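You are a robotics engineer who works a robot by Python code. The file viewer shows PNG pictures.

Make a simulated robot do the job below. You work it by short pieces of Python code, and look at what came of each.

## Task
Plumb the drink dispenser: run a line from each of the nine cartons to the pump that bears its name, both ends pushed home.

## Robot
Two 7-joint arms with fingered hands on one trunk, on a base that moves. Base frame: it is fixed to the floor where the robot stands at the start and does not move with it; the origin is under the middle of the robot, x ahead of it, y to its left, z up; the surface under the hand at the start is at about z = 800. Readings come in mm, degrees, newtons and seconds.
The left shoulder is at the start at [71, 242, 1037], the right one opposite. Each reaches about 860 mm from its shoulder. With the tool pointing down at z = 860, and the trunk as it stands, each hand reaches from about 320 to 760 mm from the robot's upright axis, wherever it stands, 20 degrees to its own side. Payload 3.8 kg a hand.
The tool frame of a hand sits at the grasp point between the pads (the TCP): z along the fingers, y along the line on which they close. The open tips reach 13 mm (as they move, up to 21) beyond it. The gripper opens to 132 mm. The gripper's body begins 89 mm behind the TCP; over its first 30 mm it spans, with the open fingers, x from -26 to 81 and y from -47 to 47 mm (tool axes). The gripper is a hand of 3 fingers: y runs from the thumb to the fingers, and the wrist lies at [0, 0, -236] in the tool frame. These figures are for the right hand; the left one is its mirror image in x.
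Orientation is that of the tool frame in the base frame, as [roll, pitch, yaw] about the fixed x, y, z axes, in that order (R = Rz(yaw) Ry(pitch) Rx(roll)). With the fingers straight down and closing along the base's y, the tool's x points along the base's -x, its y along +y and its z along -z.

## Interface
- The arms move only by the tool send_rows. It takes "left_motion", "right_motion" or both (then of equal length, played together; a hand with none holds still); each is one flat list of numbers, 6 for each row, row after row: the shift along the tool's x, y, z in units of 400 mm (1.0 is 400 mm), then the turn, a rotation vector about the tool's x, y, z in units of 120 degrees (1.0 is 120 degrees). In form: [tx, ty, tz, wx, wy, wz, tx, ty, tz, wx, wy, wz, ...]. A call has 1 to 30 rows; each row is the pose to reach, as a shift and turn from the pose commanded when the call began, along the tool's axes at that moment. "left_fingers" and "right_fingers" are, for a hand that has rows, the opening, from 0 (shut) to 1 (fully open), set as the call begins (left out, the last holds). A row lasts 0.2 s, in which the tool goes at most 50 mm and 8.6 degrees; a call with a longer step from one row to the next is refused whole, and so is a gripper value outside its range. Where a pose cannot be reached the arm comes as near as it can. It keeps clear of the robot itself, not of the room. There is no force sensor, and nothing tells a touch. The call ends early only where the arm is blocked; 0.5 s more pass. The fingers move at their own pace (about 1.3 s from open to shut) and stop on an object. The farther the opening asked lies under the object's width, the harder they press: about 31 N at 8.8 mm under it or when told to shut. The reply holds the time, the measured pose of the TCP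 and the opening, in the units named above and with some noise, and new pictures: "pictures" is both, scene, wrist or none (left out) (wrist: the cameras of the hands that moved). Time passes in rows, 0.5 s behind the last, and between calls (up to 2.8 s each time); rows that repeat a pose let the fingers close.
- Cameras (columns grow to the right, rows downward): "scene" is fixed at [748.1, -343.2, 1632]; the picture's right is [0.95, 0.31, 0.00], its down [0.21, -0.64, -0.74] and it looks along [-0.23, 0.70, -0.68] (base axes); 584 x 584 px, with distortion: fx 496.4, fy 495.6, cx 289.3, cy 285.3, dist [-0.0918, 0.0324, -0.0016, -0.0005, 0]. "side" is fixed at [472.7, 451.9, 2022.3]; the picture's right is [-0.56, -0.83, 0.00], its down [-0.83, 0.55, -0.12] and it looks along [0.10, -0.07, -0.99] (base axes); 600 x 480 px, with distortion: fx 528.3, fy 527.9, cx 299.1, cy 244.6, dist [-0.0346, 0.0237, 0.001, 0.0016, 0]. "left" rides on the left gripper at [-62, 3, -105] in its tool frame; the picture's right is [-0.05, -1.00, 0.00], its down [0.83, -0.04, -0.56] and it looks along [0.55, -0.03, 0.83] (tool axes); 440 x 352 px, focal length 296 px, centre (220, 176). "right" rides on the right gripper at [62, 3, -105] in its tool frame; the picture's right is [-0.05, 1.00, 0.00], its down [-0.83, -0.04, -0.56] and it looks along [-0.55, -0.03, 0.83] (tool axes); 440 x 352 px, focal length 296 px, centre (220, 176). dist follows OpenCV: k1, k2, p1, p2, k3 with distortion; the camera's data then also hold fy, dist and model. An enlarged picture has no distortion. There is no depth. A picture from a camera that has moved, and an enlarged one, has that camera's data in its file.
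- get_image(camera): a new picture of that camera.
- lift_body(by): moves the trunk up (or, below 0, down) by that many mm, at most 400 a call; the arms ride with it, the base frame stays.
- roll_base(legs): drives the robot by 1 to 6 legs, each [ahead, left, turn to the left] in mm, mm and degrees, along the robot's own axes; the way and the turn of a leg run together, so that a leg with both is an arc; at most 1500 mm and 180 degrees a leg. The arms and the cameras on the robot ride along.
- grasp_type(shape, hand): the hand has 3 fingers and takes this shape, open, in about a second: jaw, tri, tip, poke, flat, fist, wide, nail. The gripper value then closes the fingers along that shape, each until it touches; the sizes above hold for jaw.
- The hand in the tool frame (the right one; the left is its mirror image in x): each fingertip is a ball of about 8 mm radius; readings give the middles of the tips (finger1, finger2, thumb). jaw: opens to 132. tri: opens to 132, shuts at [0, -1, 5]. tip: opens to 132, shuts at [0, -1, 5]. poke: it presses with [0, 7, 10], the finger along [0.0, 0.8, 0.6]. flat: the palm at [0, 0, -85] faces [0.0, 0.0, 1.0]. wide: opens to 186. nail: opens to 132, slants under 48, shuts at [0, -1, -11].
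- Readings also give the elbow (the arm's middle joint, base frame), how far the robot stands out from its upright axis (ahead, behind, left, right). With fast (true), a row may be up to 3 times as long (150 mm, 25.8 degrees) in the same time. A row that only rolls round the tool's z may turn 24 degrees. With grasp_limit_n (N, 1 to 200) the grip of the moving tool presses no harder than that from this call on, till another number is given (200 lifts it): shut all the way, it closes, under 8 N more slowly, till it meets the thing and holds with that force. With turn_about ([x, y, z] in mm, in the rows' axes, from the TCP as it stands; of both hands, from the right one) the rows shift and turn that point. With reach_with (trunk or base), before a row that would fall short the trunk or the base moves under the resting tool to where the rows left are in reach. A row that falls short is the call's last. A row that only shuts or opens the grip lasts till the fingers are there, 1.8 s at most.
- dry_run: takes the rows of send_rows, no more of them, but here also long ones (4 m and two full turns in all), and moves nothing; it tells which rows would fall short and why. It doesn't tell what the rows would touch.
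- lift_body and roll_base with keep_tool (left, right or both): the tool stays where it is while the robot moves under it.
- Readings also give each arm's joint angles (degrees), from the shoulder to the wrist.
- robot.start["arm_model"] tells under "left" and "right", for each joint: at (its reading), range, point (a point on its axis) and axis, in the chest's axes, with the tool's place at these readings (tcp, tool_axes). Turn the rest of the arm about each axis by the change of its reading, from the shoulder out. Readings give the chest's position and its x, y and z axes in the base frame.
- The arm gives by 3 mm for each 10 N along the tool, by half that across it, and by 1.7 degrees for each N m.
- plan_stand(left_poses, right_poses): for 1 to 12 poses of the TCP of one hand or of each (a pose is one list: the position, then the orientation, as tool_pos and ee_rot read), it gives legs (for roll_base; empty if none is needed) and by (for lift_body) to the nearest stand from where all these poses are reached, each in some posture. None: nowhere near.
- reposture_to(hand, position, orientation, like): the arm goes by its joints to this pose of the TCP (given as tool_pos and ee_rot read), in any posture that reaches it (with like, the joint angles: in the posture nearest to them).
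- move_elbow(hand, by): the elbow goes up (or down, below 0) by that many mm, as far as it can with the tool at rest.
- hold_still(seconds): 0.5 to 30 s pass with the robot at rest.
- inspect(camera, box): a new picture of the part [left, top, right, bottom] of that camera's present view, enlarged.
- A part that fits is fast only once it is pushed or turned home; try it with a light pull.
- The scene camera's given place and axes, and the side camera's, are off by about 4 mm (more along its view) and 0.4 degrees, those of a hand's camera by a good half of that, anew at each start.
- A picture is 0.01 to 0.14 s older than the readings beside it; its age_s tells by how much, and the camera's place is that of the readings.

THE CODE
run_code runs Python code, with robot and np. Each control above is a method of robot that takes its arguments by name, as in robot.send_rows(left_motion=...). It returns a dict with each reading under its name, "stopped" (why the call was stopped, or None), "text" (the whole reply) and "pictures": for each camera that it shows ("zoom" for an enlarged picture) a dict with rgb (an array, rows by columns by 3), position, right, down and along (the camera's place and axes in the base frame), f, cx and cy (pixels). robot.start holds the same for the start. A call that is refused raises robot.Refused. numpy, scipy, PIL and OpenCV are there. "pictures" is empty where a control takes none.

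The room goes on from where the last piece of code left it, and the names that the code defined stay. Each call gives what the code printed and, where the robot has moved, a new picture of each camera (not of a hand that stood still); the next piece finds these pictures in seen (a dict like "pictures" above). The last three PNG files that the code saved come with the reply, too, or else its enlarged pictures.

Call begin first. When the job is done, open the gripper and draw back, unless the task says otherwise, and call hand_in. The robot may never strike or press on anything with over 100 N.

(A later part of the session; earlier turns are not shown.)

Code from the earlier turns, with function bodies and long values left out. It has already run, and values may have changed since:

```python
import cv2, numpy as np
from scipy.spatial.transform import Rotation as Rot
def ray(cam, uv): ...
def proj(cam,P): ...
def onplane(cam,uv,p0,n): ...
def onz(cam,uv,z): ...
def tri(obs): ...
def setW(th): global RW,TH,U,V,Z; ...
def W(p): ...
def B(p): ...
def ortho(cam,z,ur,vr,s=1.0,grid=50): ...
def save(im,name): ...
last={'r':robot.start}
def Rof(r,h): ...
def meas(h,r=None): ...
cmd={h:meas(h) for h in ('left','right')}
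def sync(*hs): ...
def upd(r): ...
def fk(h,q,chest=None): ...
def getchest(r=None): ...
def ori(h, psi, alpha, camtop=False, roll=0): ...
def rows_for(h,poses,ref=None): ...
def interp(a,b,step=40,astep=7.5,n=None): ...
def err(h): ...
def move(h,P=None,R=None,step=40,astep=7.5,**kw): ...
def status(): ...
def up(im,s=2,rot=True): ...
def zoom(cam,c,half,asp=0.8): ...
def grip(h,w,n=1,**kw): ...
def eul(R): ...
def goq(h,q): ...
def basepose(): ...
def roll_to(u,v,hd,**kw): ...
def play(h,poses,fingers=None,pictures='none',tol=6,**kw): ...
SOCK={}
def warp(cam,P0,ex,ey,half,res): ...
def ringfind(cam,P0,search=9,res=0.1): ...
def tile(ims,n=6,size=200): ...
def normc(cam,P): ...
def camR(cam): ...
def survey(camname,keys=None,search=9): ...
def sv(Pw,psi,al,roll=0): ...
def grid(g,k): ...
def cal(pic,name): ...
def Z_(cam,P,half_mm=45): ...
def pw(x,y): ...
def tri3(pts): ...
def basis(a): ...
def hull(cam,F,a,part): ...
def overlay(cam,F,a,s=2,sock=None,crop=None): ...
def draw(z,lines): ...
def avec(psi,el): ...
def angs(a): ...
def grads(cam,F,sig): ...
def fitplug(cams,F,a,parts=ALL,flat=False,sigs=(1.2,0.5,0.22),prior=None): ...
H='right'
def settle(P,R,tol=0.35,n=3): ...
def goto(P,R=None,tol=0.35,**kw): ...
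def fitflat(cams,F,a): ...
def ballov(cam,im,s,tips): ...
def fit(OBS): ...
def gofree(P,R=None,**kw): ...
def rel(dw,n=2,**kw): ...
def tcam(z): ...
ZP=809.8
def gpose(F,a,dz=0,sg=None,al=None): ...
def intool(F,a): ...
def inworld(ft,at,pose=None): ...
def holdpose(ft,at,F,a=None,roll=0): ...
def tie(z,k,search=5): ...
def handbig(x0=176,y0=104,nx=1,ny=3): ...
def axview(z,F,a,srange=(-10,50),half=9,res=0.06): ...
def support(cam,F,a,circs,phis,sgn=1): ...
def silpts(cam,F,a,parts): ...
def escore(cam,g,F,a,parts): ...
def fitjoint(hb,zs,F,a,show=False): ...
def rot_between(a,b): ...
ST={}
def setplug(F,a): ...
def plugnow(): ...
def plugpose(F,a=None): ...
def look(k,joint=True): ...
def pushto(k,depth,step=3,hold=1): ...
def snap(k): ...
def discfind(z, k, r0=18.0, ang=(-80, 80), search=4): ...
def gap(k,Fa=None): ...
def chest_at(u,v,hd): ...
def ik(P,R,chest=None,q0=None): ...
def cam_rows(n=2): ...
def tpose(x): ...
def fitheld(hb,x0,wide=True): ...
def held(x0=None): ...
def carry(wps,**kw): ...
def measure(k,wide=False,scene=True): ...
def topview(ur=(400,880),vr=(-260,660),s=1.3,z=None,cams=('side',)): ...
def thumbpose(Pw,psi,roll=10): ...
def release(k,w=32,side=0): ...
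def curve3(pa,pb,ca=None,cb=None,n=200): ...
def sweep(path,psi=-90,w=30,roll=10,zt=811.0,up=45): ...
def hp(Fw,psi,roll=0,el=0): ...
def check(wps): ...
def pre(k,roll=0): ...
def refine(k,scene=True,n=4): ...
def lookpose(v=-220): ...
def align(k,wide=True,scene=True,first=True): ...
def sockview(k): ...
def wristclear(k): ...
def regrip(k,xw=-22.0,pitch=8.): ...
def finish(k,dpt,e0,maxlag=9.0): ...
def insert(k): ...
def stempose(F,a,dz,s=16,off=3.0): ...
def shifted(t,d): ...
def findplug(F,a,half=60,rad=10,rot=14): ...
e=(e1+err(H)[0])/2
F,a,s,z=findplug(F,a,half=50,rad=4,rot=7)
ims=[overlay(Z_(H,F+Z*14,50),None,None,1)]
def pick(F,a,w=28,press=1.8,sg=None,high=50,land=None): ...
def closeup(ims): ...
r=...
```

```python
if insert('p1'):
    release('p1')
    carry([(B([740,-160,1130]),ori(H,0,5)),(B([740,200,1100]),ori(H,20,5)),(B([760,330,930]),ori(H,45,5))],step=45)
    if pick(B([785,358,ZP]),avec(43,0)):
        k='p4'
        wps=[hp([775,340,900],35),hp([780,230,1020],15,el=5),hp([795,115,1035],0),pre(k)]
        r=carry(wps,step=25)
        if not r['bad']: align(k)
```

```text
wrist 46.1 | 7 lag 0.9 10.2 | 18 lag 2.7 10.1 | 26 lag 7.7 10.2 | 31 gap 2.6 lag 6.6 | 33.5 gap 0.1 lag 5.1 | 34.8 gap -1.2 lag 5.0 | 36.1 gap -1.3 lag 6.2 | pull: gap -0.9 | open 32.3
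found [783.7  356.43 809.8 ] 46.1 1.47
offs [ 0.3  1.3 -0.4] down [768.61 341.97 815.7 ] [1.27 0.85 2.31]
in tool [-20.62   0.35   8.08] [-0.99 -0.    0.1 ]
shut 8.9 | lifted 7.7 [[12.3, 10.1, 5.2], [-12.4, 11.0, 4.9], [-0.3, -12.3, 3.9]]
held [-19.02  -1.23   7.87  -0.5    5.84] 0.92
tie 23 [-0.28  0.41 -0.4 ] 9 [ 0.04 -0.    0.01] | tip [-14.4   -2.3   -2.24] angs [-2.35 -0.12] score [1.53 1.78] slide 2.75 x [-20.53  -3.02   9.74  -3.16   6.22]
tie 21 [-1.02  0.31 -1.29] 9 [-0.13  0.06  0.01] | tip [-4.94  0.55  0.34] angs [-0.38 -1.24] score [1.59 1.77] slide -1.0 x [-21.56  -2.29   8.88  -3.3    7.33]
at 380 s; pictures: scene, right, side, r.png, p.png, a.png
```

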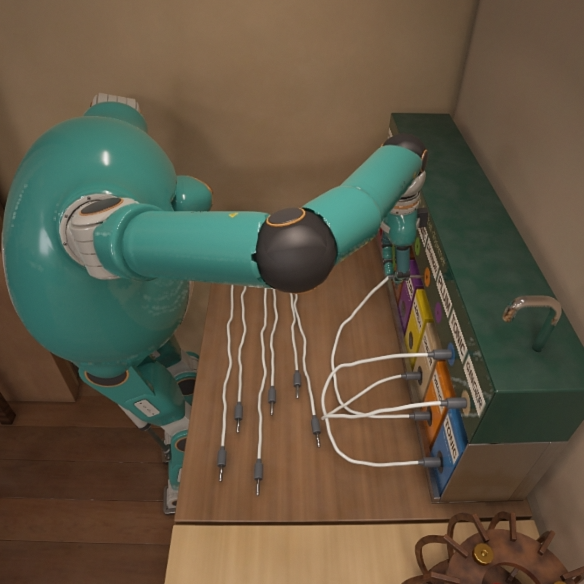

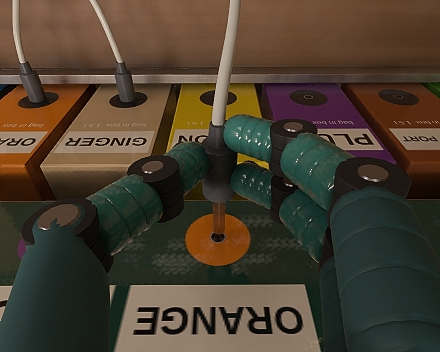

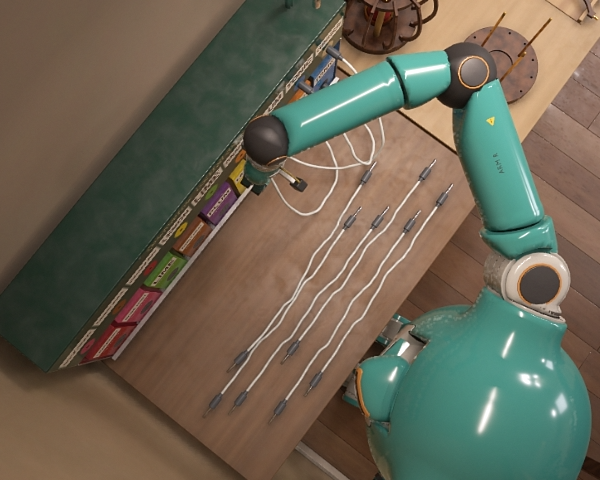

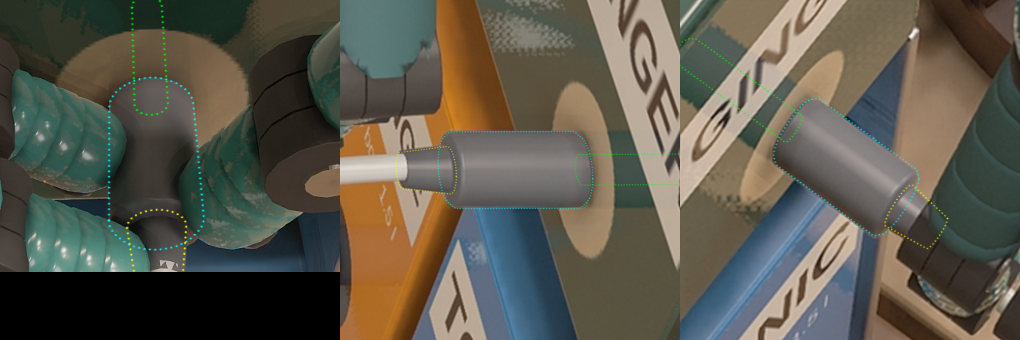

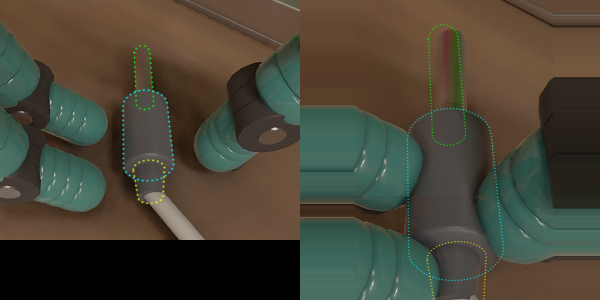

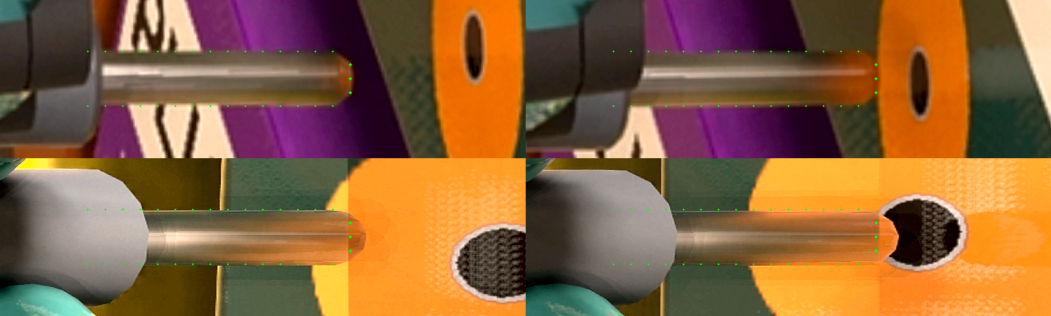

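```python
print(last['r']['right_width'])
if insert('p4'):
    release('p4'); lookpose(); save(topview(),'t.png')
```

```text
7.8
wrist 49.9 | 7 lag -0.8 7.8 | 18 lag 2.4 7.9 | 26 lag 5.0 7.9 | 31 gap 3.0 lag 4.0 | 33.5 gap 0.7 lag 4.6 | 34.8 gap -0.7 lag 3.9 | 36.1 gap -1.1 lag 5.1 | pull: gap -1.2 | open 33.4
at 394 s; pictures: scene, right, side, r.png, t.png
```

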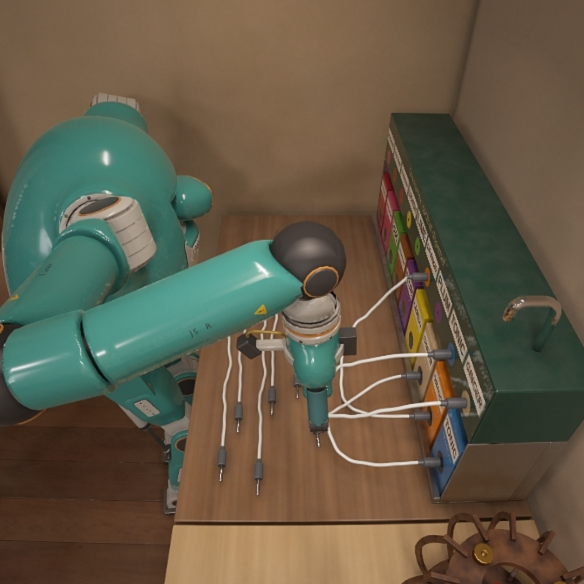

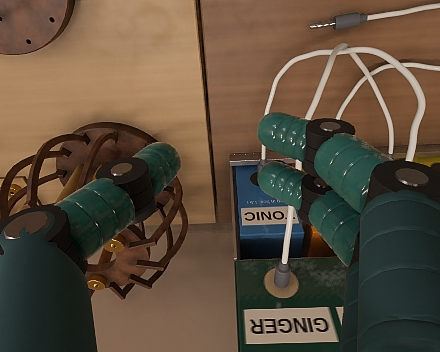

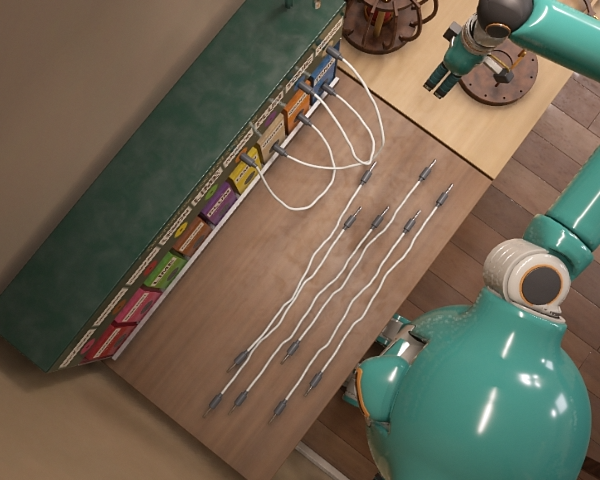

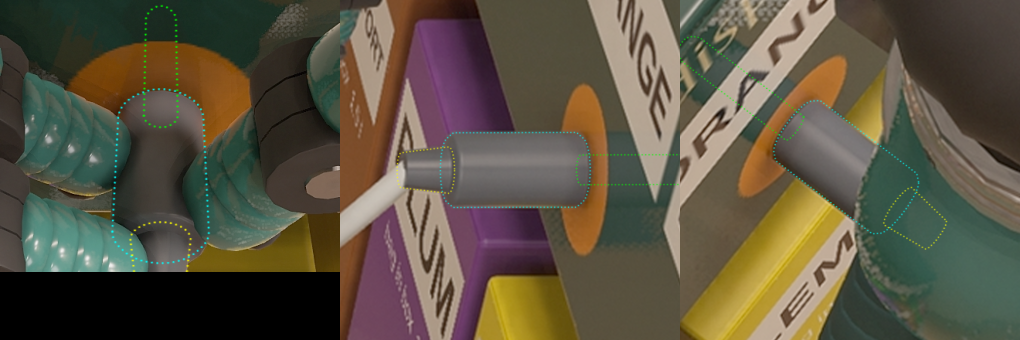

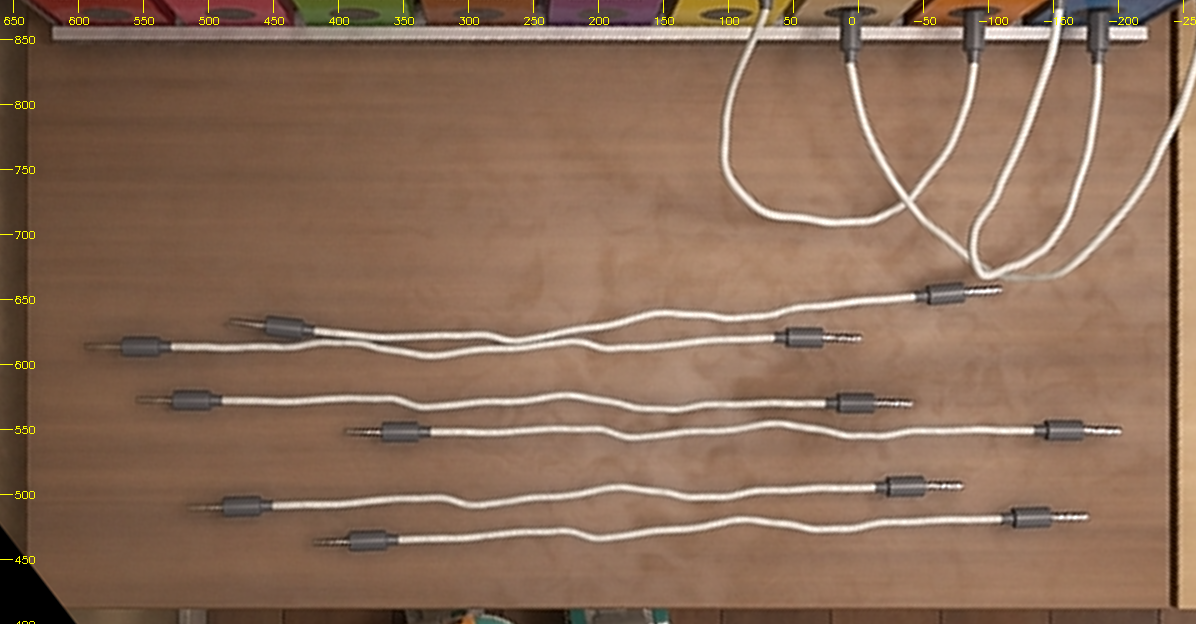

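```python
carry([(B([560,-120,1110]),ori(H,0,5))],step=45)
z1=cal(zoom('scene',(385,365),110),'scene'); z2=cal(zoom('side',(320,140),110),'side')
def gridlab(im,st=50):
    im=im.copy()
    for x in range(0,im.shape[1],st): cv2.line(im,(x,0),(x,6),(255,255,0),1); cv2.putText(im,str(x),(x-8,18),0,0.33,(255,255,0),1)
    for y in range(st,im.shape[0],st): cv2.line(im,(0,y),(6,y),(255,255,0),1); cv2.putText(im,str(y),(8,y+4),0,0.33,(255,255,0),1)
    return im
save(gridlab(z1['rgb']),'a.png'); save(gridlab(z2['rgb']),'b.png')
```

```text
at 395 s; pictures: scene, right, side, a.png, b.png
```

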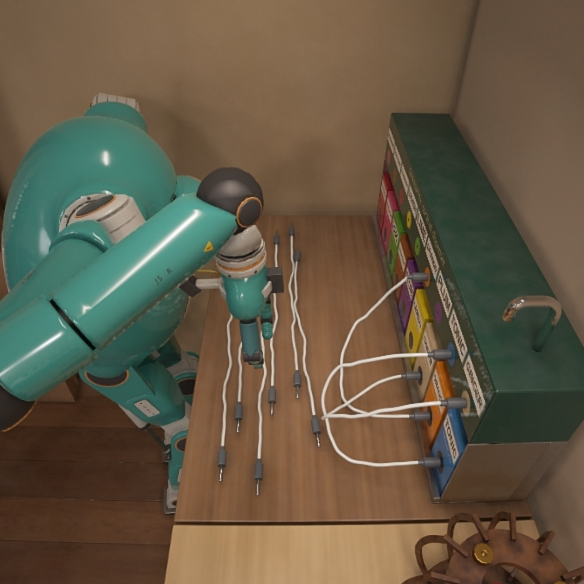

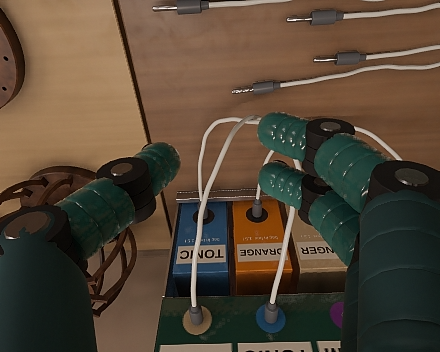

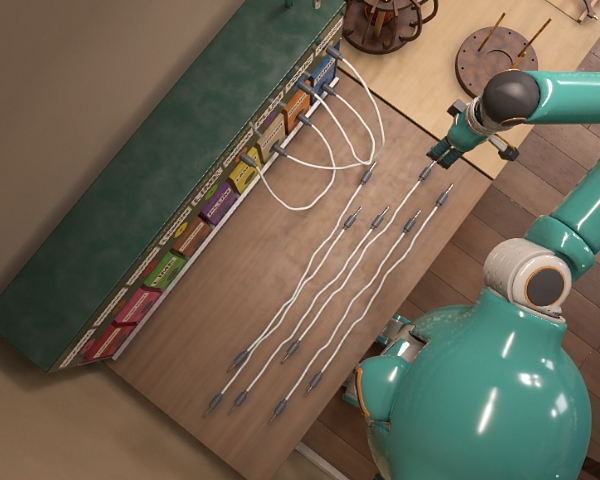

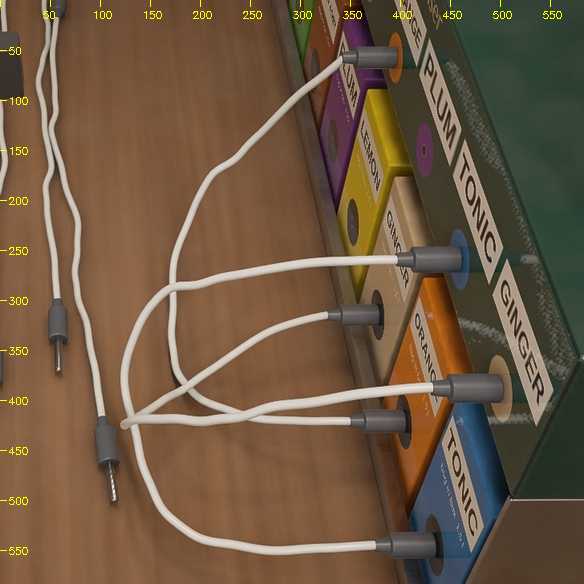

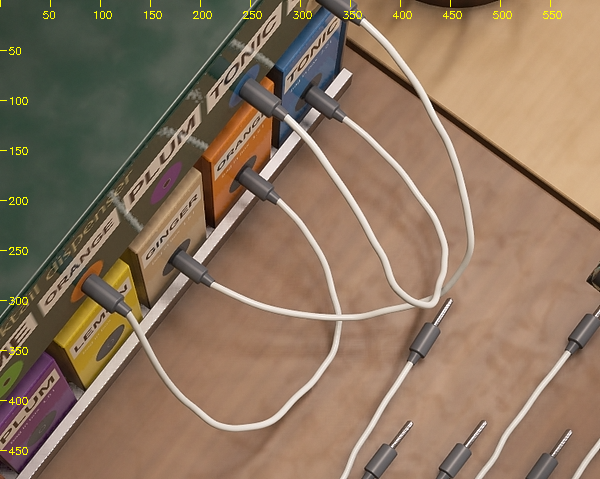

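```python
print(curve3([(343,57),(290,103),(240,156),(210,175),(180,240),(173,300),(176,370),(205,405),(270,419),(350,421)],[(128,313),(150,355),(180,402),(215,426),(260,427),(310,390),(335,350),(337,300),(318,245),(275,198)],z1,z2))
print(curve3([(328,315),(270,331),(215,367),(160,405),(126,425),(200,421),(300,405),(433,387)],[(208,283),(270,308),(340,318),(410,305),(455,280),(471,240),(460,170),(420,85),(360,18)],z1,z2))
```

```text
[[ 820.67  108.37 1033.02    0.29]
 [ 791.84  117.77  978.82    0.19]
 [ 761.69  120.62  919.09    0.05]
 [ 739.64  117.    901.44    0.11]
 [ 717.22   90.    854.92    0.02]
 [ 711.23   56.35  821.58    0.07]
 [ 708.45   -7.14  818.37    0.03]
 [ 727.49  -37.18  817.26    0.03]
 [ 768.89  -65.85  843.4     0.39]
 [ 822.34  -75.05  854.99    0.47]]
[[ 822.39   16.78  854.24    0.06]
 [ 777.1     3.95  851.99    0.07]
 [ 734.32  -21.1   842.33    0.06]
 [ 690.41  -58.82  850.79    0.22]
 [ 661.02 -104.35  897.51    0.06]
 [ 700.02 -143.67  964.05    0.15]
 [ 752.28 -160.15 1006.23    0.32]
 [ 820.38 -167.12 1034.15    0.13]]
at 395 s; pictures: none, as the robot has not moved
```

```python
carry([(B([600,140,1080]),ori(H,-40,0)),(B([645,145,930]),ori(H,-88,0))],step=45)
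sweep([(627,145),(660,190),(688,290),(700,410)])
carry([(B([660,250,950]),ori(H,0,0)),(B([620,20,950]),ori(H,88,0))],step=45)
z=cal(robot.get_image(camera='side')['pictures']['side'],'side')
save(topview((520,780),(-200,600),1.5,cams=('side','scene')),'t.png')
```

```text
down [ 1.31 -0.49 -0.48]
end [0.75 1.65 1.12]
at 417 s; pictures: scene, right, side, t.png
```

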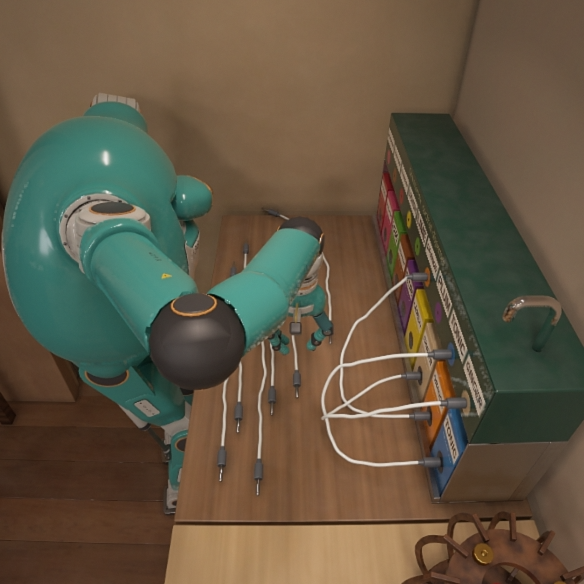

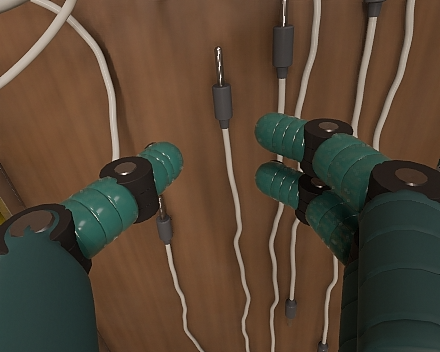

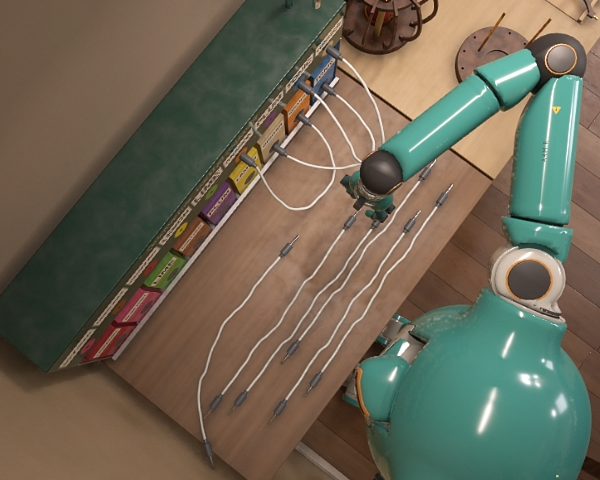

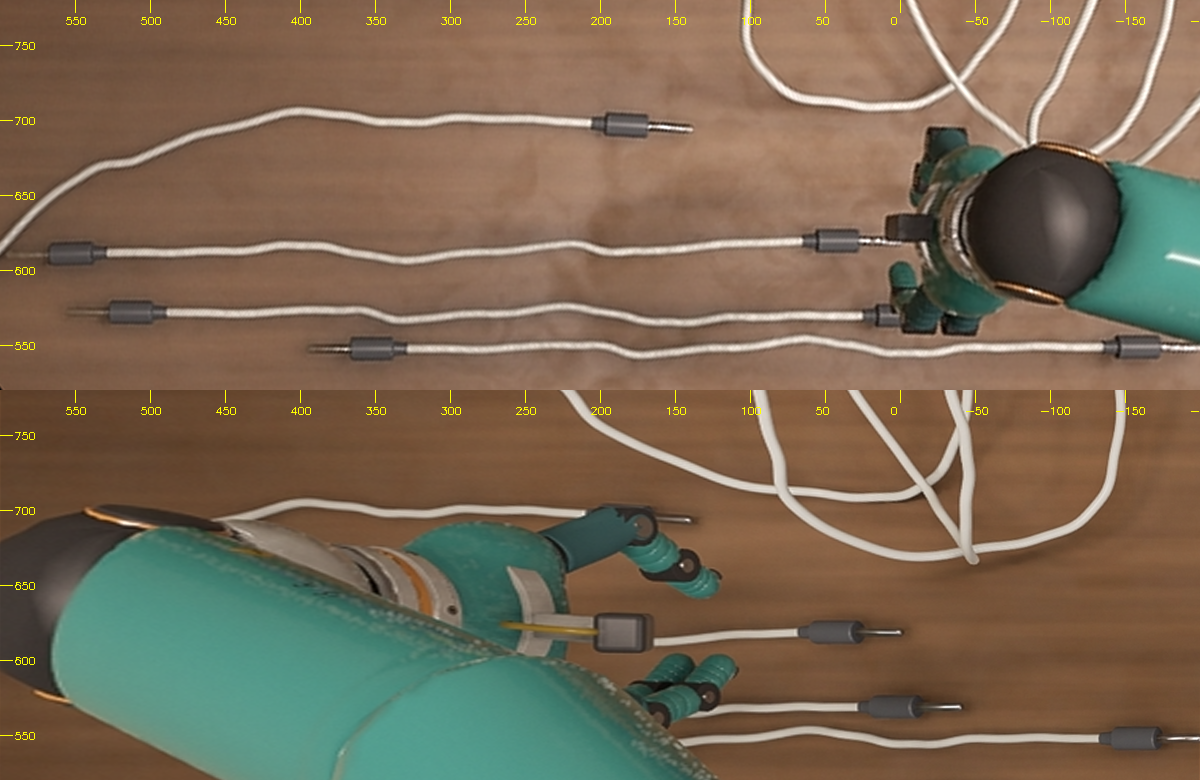

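```python
ims=[overlay(Z_(c,B([590,620,ZP]),90),None,None,1) for c in ('side','scene')]; save(tile(ims,2,500),'a.png')
```

```text
at 417 s; pictures: a.png
```

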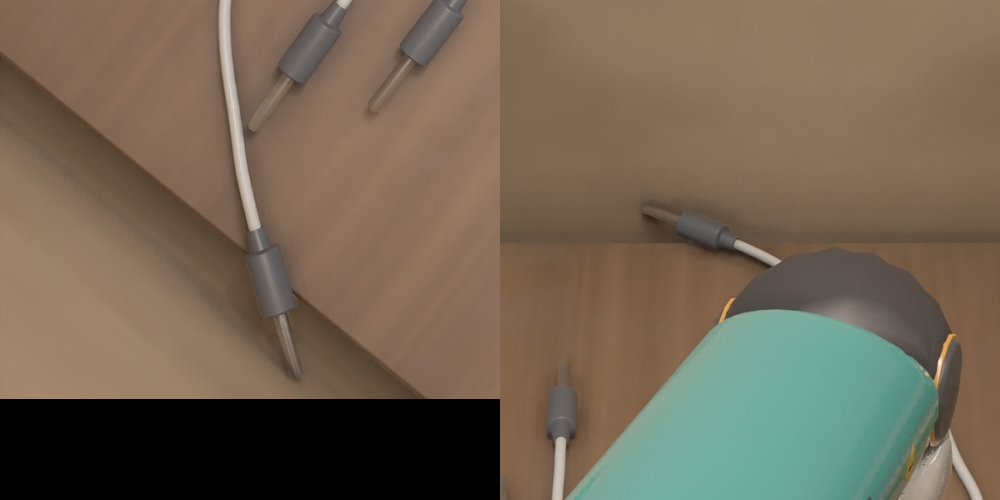

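```python
def sockview(k):
    z=cal(zoom(H,(215,185),65),H); upv=-cmd[H][1][:,2]; c=np.degrees(np.arctan2(-upv@V,upv@Z))
    P_,s=discfind(z,k,18.95,(c-75,c+75),5); d=P_-z['position']; d/=np.linalg.norm(d); sh=SOCK[k]-P_; sh-=d*(sh@d); z=dict(z,position=z['position']+sh)
    g=grads(z,SOCK[k],0.25); us=np.arange(-14,1.8,0.1); sco=[escore(z,g,SOCK[k]+U*u,U,{'front':1,'cone':0.5}) for u in us]
    gp=-us[int(np.argmax(sco))]
    return gp,SOCK[k]-U*gp-sh,z
def regrip(k,xw=-22.0,pitch=8.):
    grip(H,27); gp,F,z=sockview(k); f,a=intool(F,U)
    P,R=cmd[H]; Fc=P+R@f; now=np.degrees(np.arcsin(a[2])); Rn=Rot.from_rotvec(-R[:,1]*np.radians(pitch-now)).as_matrix()@R
    tg=(Fc-Rn@np.array([xw,-0.8,4.4+abs(xw)*np.sin(np.radians(pitch))]),Rn); play(H,interp(cmd[H],tg,n=3)+[tg]*2)
    r=grip(H,0,grasp_limit_n=14); r=grip(H,0,n=4); r=grip(H,0,n=4,grasp_limit_n=200); print('regrip',r['right_width'],end=' ')
    gp,F,z=sockview(k); ST['m']=intool(F,U); print('gap',round(gp,1),'in tool',*ST['m']); setplug(SOCK[k]-U*gp,U); print('wrist',wristclear(k))
    return gp
carry([(B([630,180,950]),ori(H,0,0)),(B([690,195,920]),ori(H,-90,5))],step=45)
if pick(B([697,168,ZP]),avec(-92,0)):
    k='c4'; vs=W(SOCK[k])[1]
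    wps=[hp([745,185,852],-50,-15),hp([795,175,856],0,-40),hp([802,vs,856],0,-40),pre(k,-40)]; check(wps)
    r=carry(wps,step=15)
    if not r['bad']: align(k)
```

```text
found [697.88 171.07 809.8 ] -93.1 1.6
offs [1.2 1.7 2.3] down [697.16 192.88 815.3 ] [0.25 0.09 3.23]
in tool [-20.19   1.18   7.64] [-0.99  0.01  0.1 ]
shut 7.8 | lifted 8.1 [[12.2, 9.2, 4.6], [-11.2, 11.4, 5.2], [-0.6, -12.4, 3.1]]
held [-20.78   0.5    7.57  -0.67   5.86] 1.16
   ik [ 94.  40. -91.  85.  96. -86.  34.] 0.0 497 [ 666.   -7. 1181.]
   ik [  99.   25. -104.   73.   87.  -98.  -14.] 0.0 535 [ 660.   80. 1180.]
   ik [  99.   36. -106.   83.   84.  -96.  -13.] 0.0 504 [ 666.   22. 1194.]
   ik [  98.   35. -106.   80.   84.  -95.  -15.] 0.0 512 [ 666.   24. 1192.]
tie 21 [-0.78 -1.15 -0.48] 7 [-0.05 -0.03 -0.05] | tip [-15.06  -7.11  -0.59] angs [-1.29  0.94] score [1.6  1.24] slide 1.75 x [-20.65  -2.36   9.38  -2.38   6.  ]
tie 17 [-1.37 -1.38 -1.08] 7 [-0.05  0.07  0.05] | tip [-4.92  1.44  0.16] angs [ 0.33 -0.54] score [1.69 1.55] slide -1.25 x [-21.43  -2.91   8.11  -1.84   6.31]
tie 18 [-1.26 -1.36 -0.95] 7 [-0.02 -0.05 -0.05] | tip [-4.97 -0.06  0.14] angs [ 0.21 -0.48] score [1.7  1.55] slide 0.5 x [-21.62  -3.05   8.77  -1.88   6.27]
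at 438 s; pictures: scene, right, side, p.png, a.png
```

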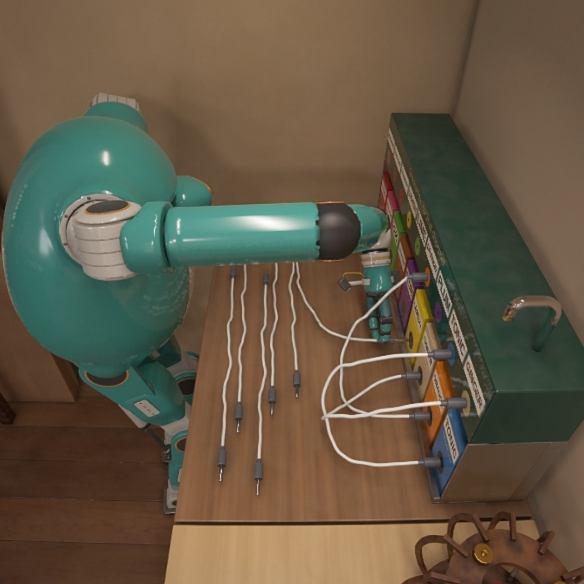

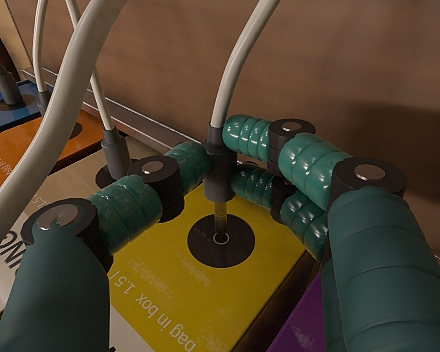

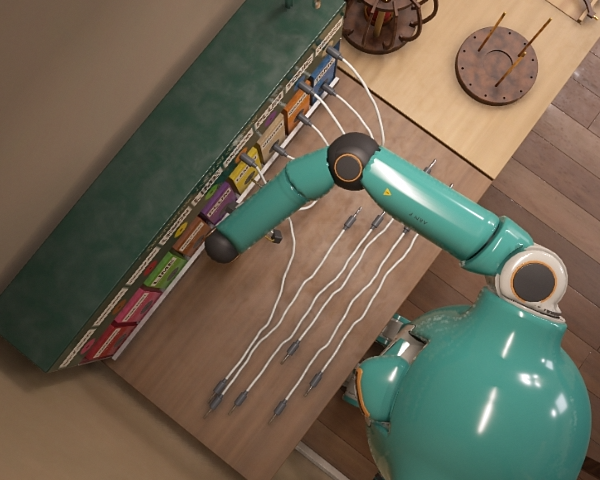

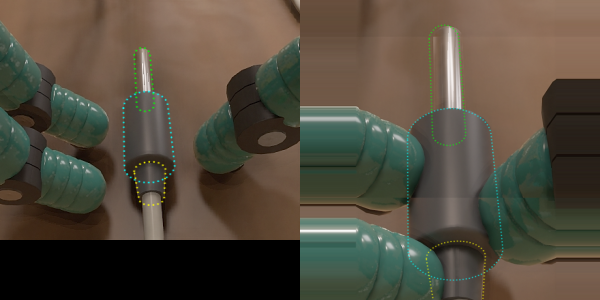

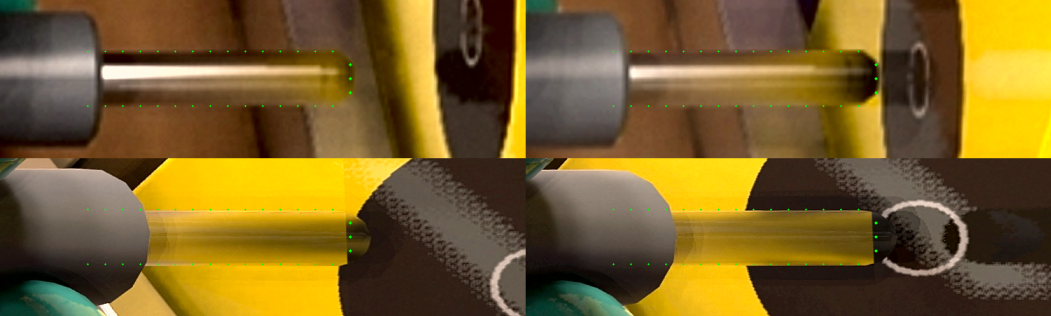

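```python
AL=5.3
if insert('c4'):
    release('c4',side=50)
    carry([(B([740,250,980]),ori(H,0,5))],step=40); lookpose(); save(topview(),'t.png')
```

```text
wrist 46.9 | 7 lag -1.4 8.2 | 18 lag 0.9 8.2 | 26 lag 3.8 8.4 | 31 gap 2.9 lag 3.5 | 33.5 gap 1.6 lag 4.2 | 35.1 gap -1.0 lag 3.4 | 36.4 gap -1.1 lag 4.4 | pull: gap -0.8 | open 31.9
at 454 s; pictures: scene, right, side, r.png, t.png
```

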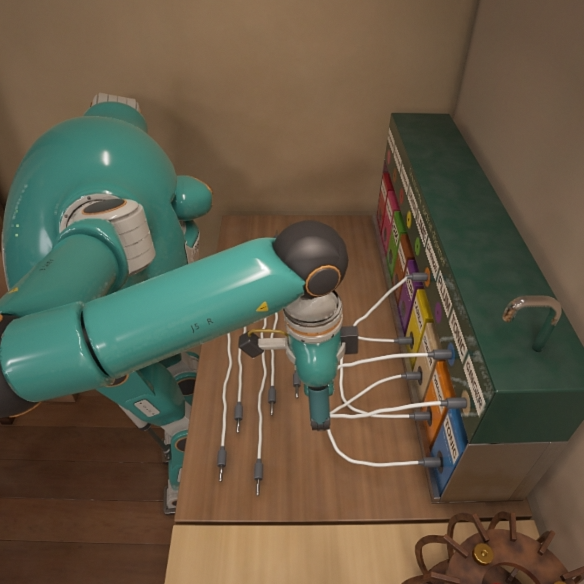

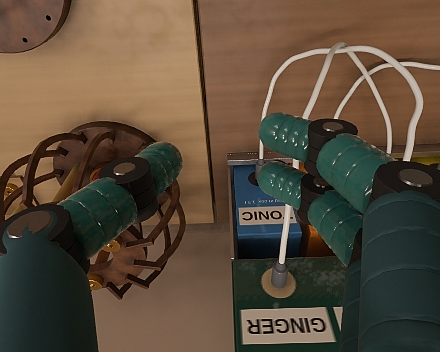

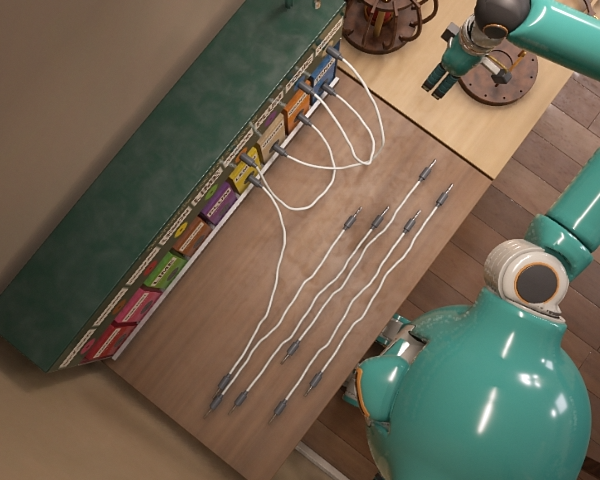

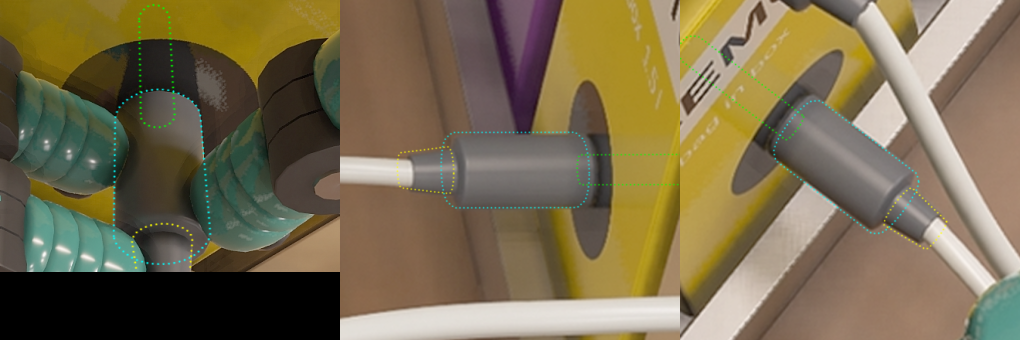

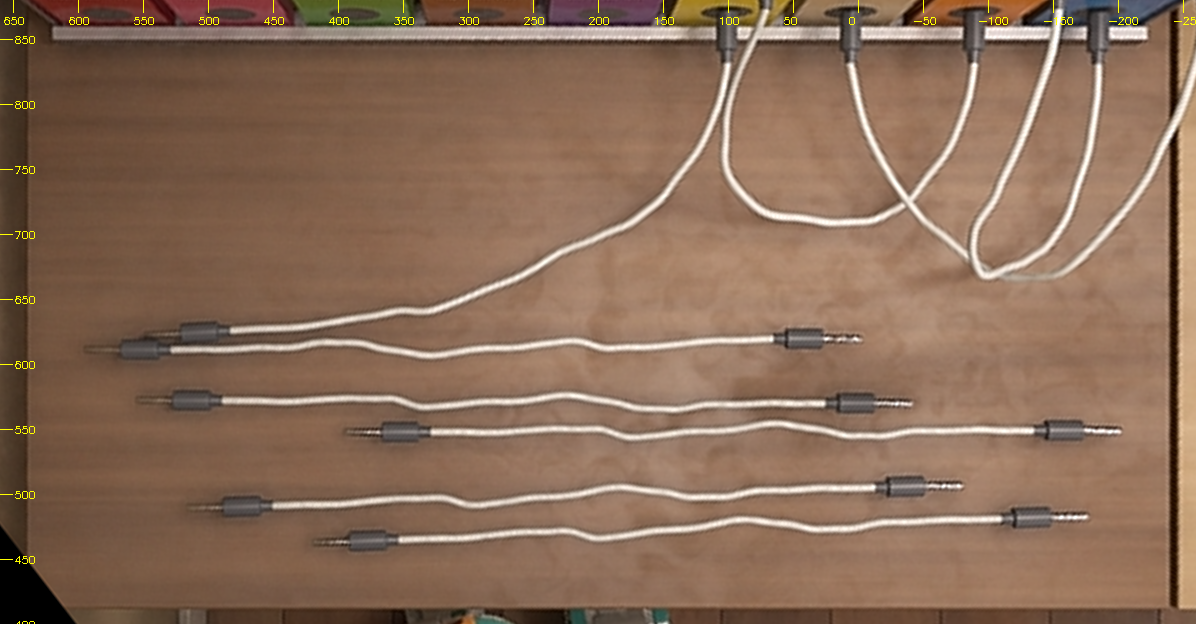

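```python
carry([(B([600,40,1090]),ori(H,-30,5)),(B([618,55,930]),ori(H,-90,5))],step=45)
if pick(B([620,28,ZP]),avec(-90,0)):
    k='p3'
    wps=[hp([618,-5,900],-85),hp([635,-45,1050],-60,el=15),hp([715,-25,1140],-20,el=15),hp([785,16,1075],0),hp([797,16,1040],0),pre(k)]; check(wps)
    r=carry(wps,step=22)
    if not r['bad'] and align(k) and insert(k):
        release(k); lookpose(); save(topview(),'t.png')
```

```text
found [619.39  30.57 809.8 ] -90.0 1.68
offs [-1.3  0.8  0.6] down [620.85  52.1  816.2 ] [ 0.93 -0.82  2.42]
in tool [-20.61  -1.27   8.18] [-1.   -0.    0.09]
shut 9.9 | lifted 10.1 [[11.5, 10.3, 4.9], [-11.7, 12.6, 4.8], [0.0, -11.8, 3.3]]
held [-20.86   0.15   6.2   -0.92   5.47] 1.14
   ik [ 90.  88. -91. 139.  84. -75.  77.] 0.0 275 [ 545. -230. 1247.]
   ik [  75.   90.  -43.  140.   98. -111.   50.] 6.6 269 [ 529. -244. 1239.]
   ik [  79.   94.  -33.  128.   98. -107.   -3.] 0.0 325 [ 510. -251. 1262.]
   ik [  77.   79.  -40.  107.   95. -106.  -33.] 0.0 419 [ 572. -212. 1216.]
   ik [  73.   78.  -42.  106.   92. -102.  -34.] 0.0 421 [ 573. -212. 1201.]
   ik [  73.   76.  -43.  103.   90. -101.  -36.] 0.0 434 [ 580. -206. 1196.]
tie 22 [-1.34 -0.98 -1.83] 13 [ 0.08 -0.02  0.01] | tip [-15.49  -1.94   0.59] angs [-1.34  0.78] score [1.35 1.98] slide -0.5 x [-22.68  -0.7    6.32  -1.74   5.22]
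tie 22 [-0.83  0.4  -1.04] 13 [ 0.08 -0.02  0.01] | tip [-5.45 -0.46 -0.35] angs [-0.03 -0.23] score [1.47 1.86] slide 1.25 x [-21.92  -2.13   7.07  -1.84   5.02]
wrist 43.1 | 7 lag 0.9 10.4 | 18 lag 0.8 10.4 | 26 lag 4.2 10.4 | 31 gap 2.3 lag 2.9 | 33.3 gap 1.6 lag 4.2 | 34.9 gap -0.3 lag 5.2 | 36.2 gap -0.7 lag 5.9 | pull: gap -0.6 | open 31.8
at 486 s; pictures: scene, side, a.png, r.png, t.png
```

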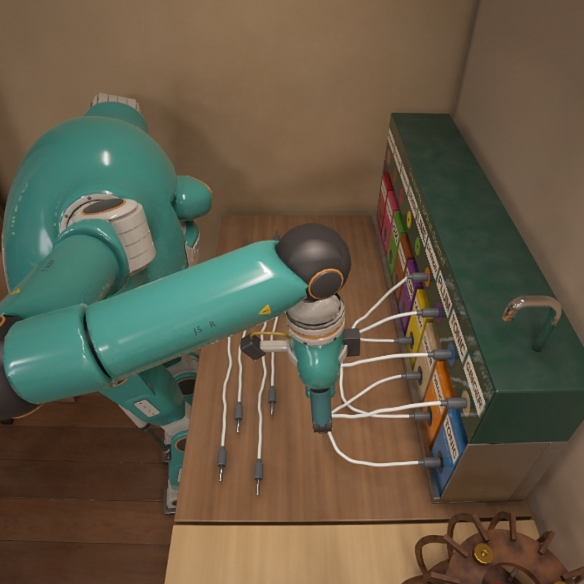

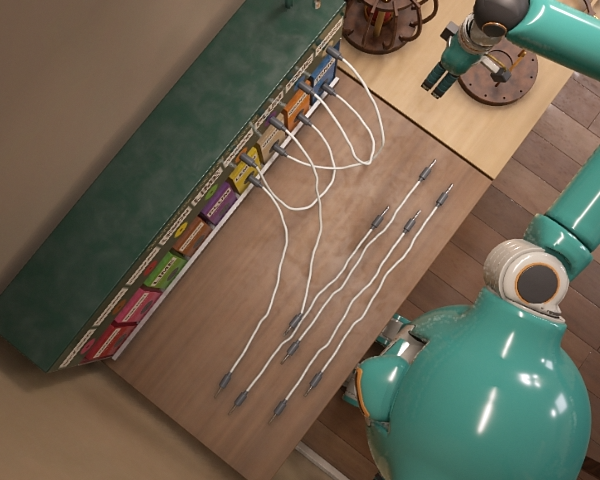

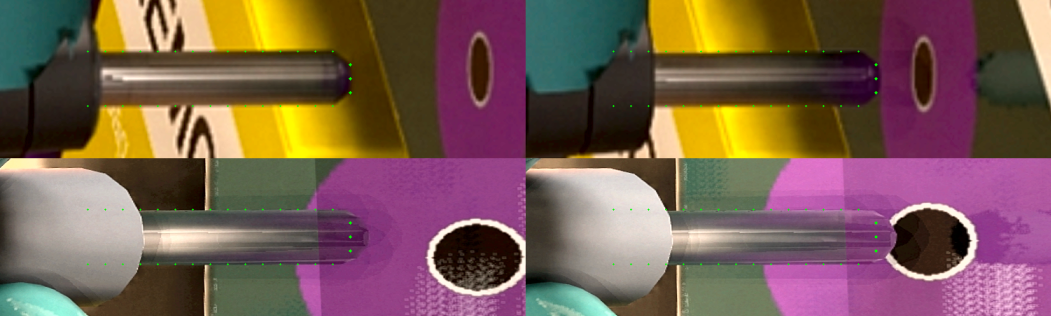

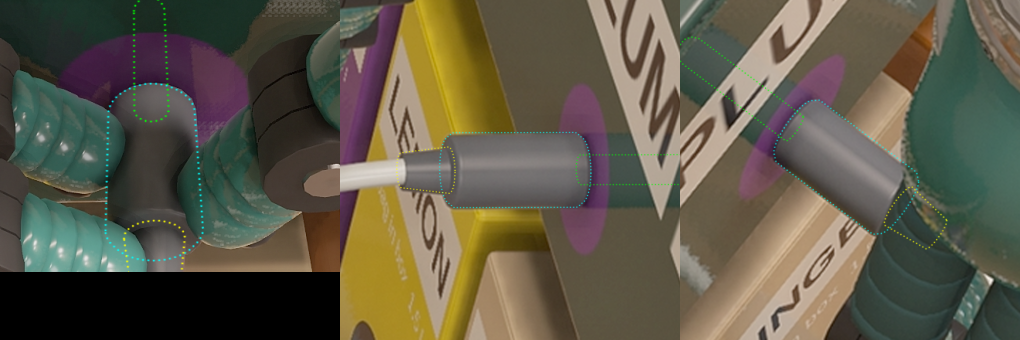

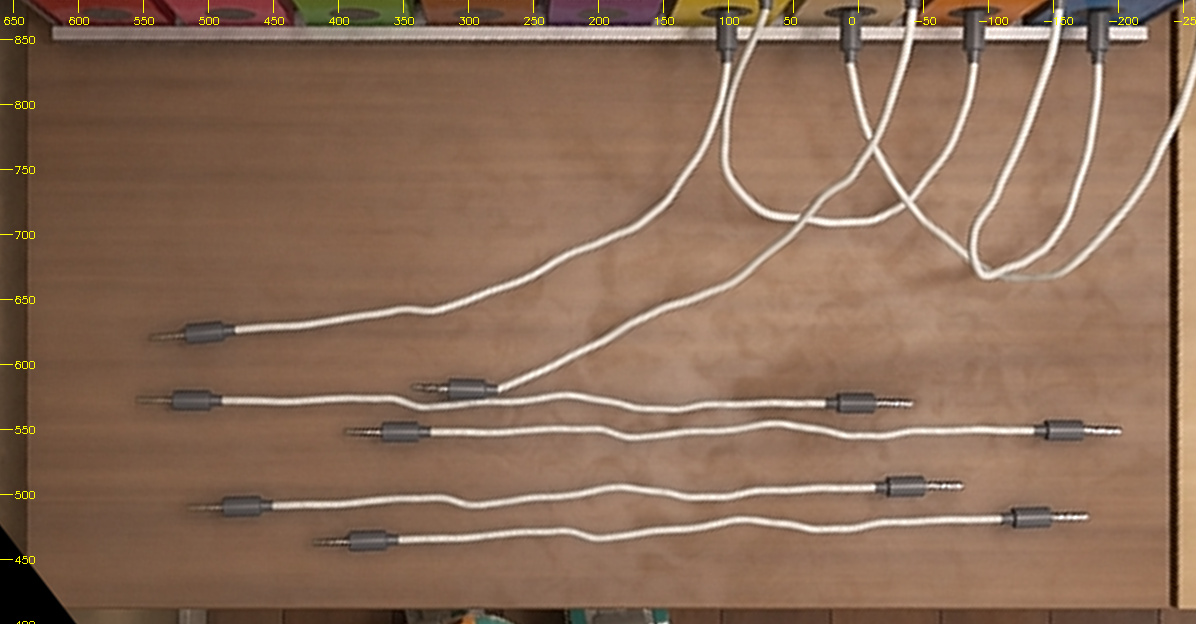

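```python
carry([(B([620,100,1100]),ori(H,-30,0)),(B([615,222,930]),ori(H,-88,0))],step=45)
sweep([(589,220),(612,240),(626,256)])
carry([(B([615,270,930]),ori(H,0,0)),(B([610,270,900]),ori(H,85,5))],step=45)
def handmap(c,half=90,s=4):
    z=cal(robot.get_image(camera=H)['pictures'][H],H); return ortho(z,ZP,(c[0]-half,c[0]+half),(c[1]-half,c[1]+half),s,20)
save(handmap((610,300)),'t.png')
```

```text
down [2.5  1.66 1.16]
end [-0.53  1.59  0.16]
at 503 s; pictures: scene, right, side, t.png
```

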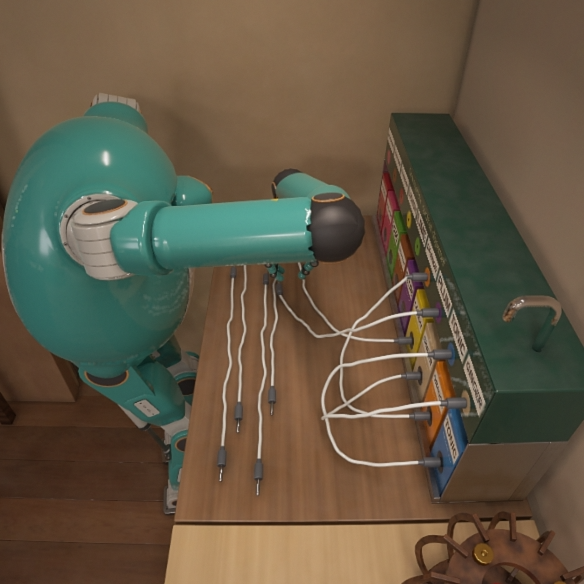

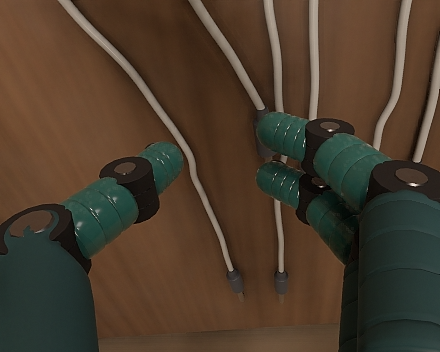

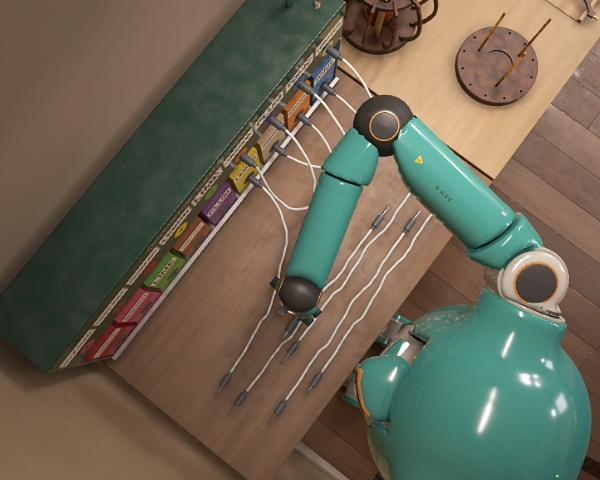

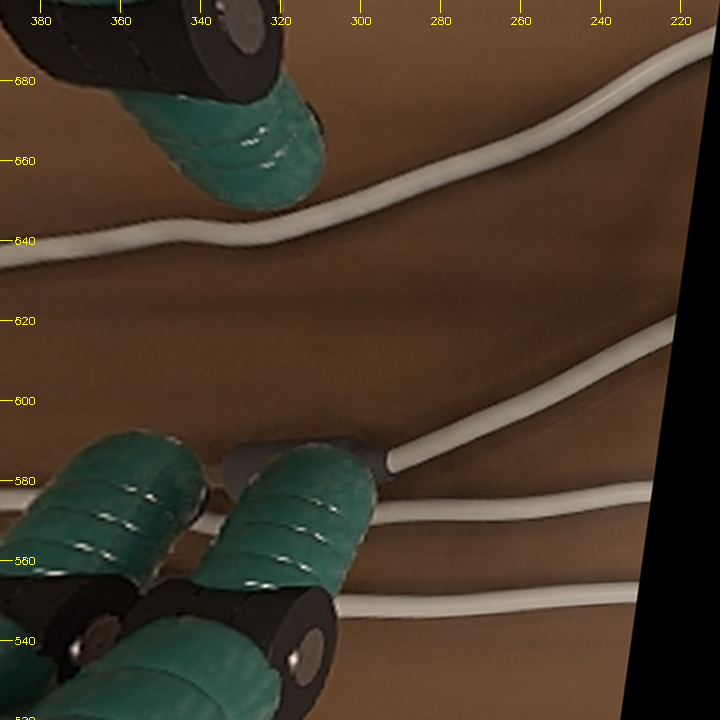

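```python
carry([(B([615,270,930]),ori(H,0,0)),(B([610,275,900]),ori(H,-88,0))],step=45)
sweep([(582.5,272),(586,284),(600,292),(622,296)],up=0)
ims=[overlay(cal(robot.get_image(camera=H)['pictures'][H],H),None,None,1)]
rel([-8,0,0],n=2); rel([0,0,50],n=3)
ims.append(overlay(cal(robot.get_image(camera=H)['pictures'][H],H),None,None,1))
carry([(B([615,300,930]),ori(H,0,0)),(B([610,285,900]),ori(H,85,5))],step=45)
save(tile(ims+[handmap((610,320))],3,440),'t.png')
```

```text
down [ 0.4   0.49 -0.74]
end [ 2.34  1.19 -0.24]
at 522 s; pictures: scene, right, side, t.png
```

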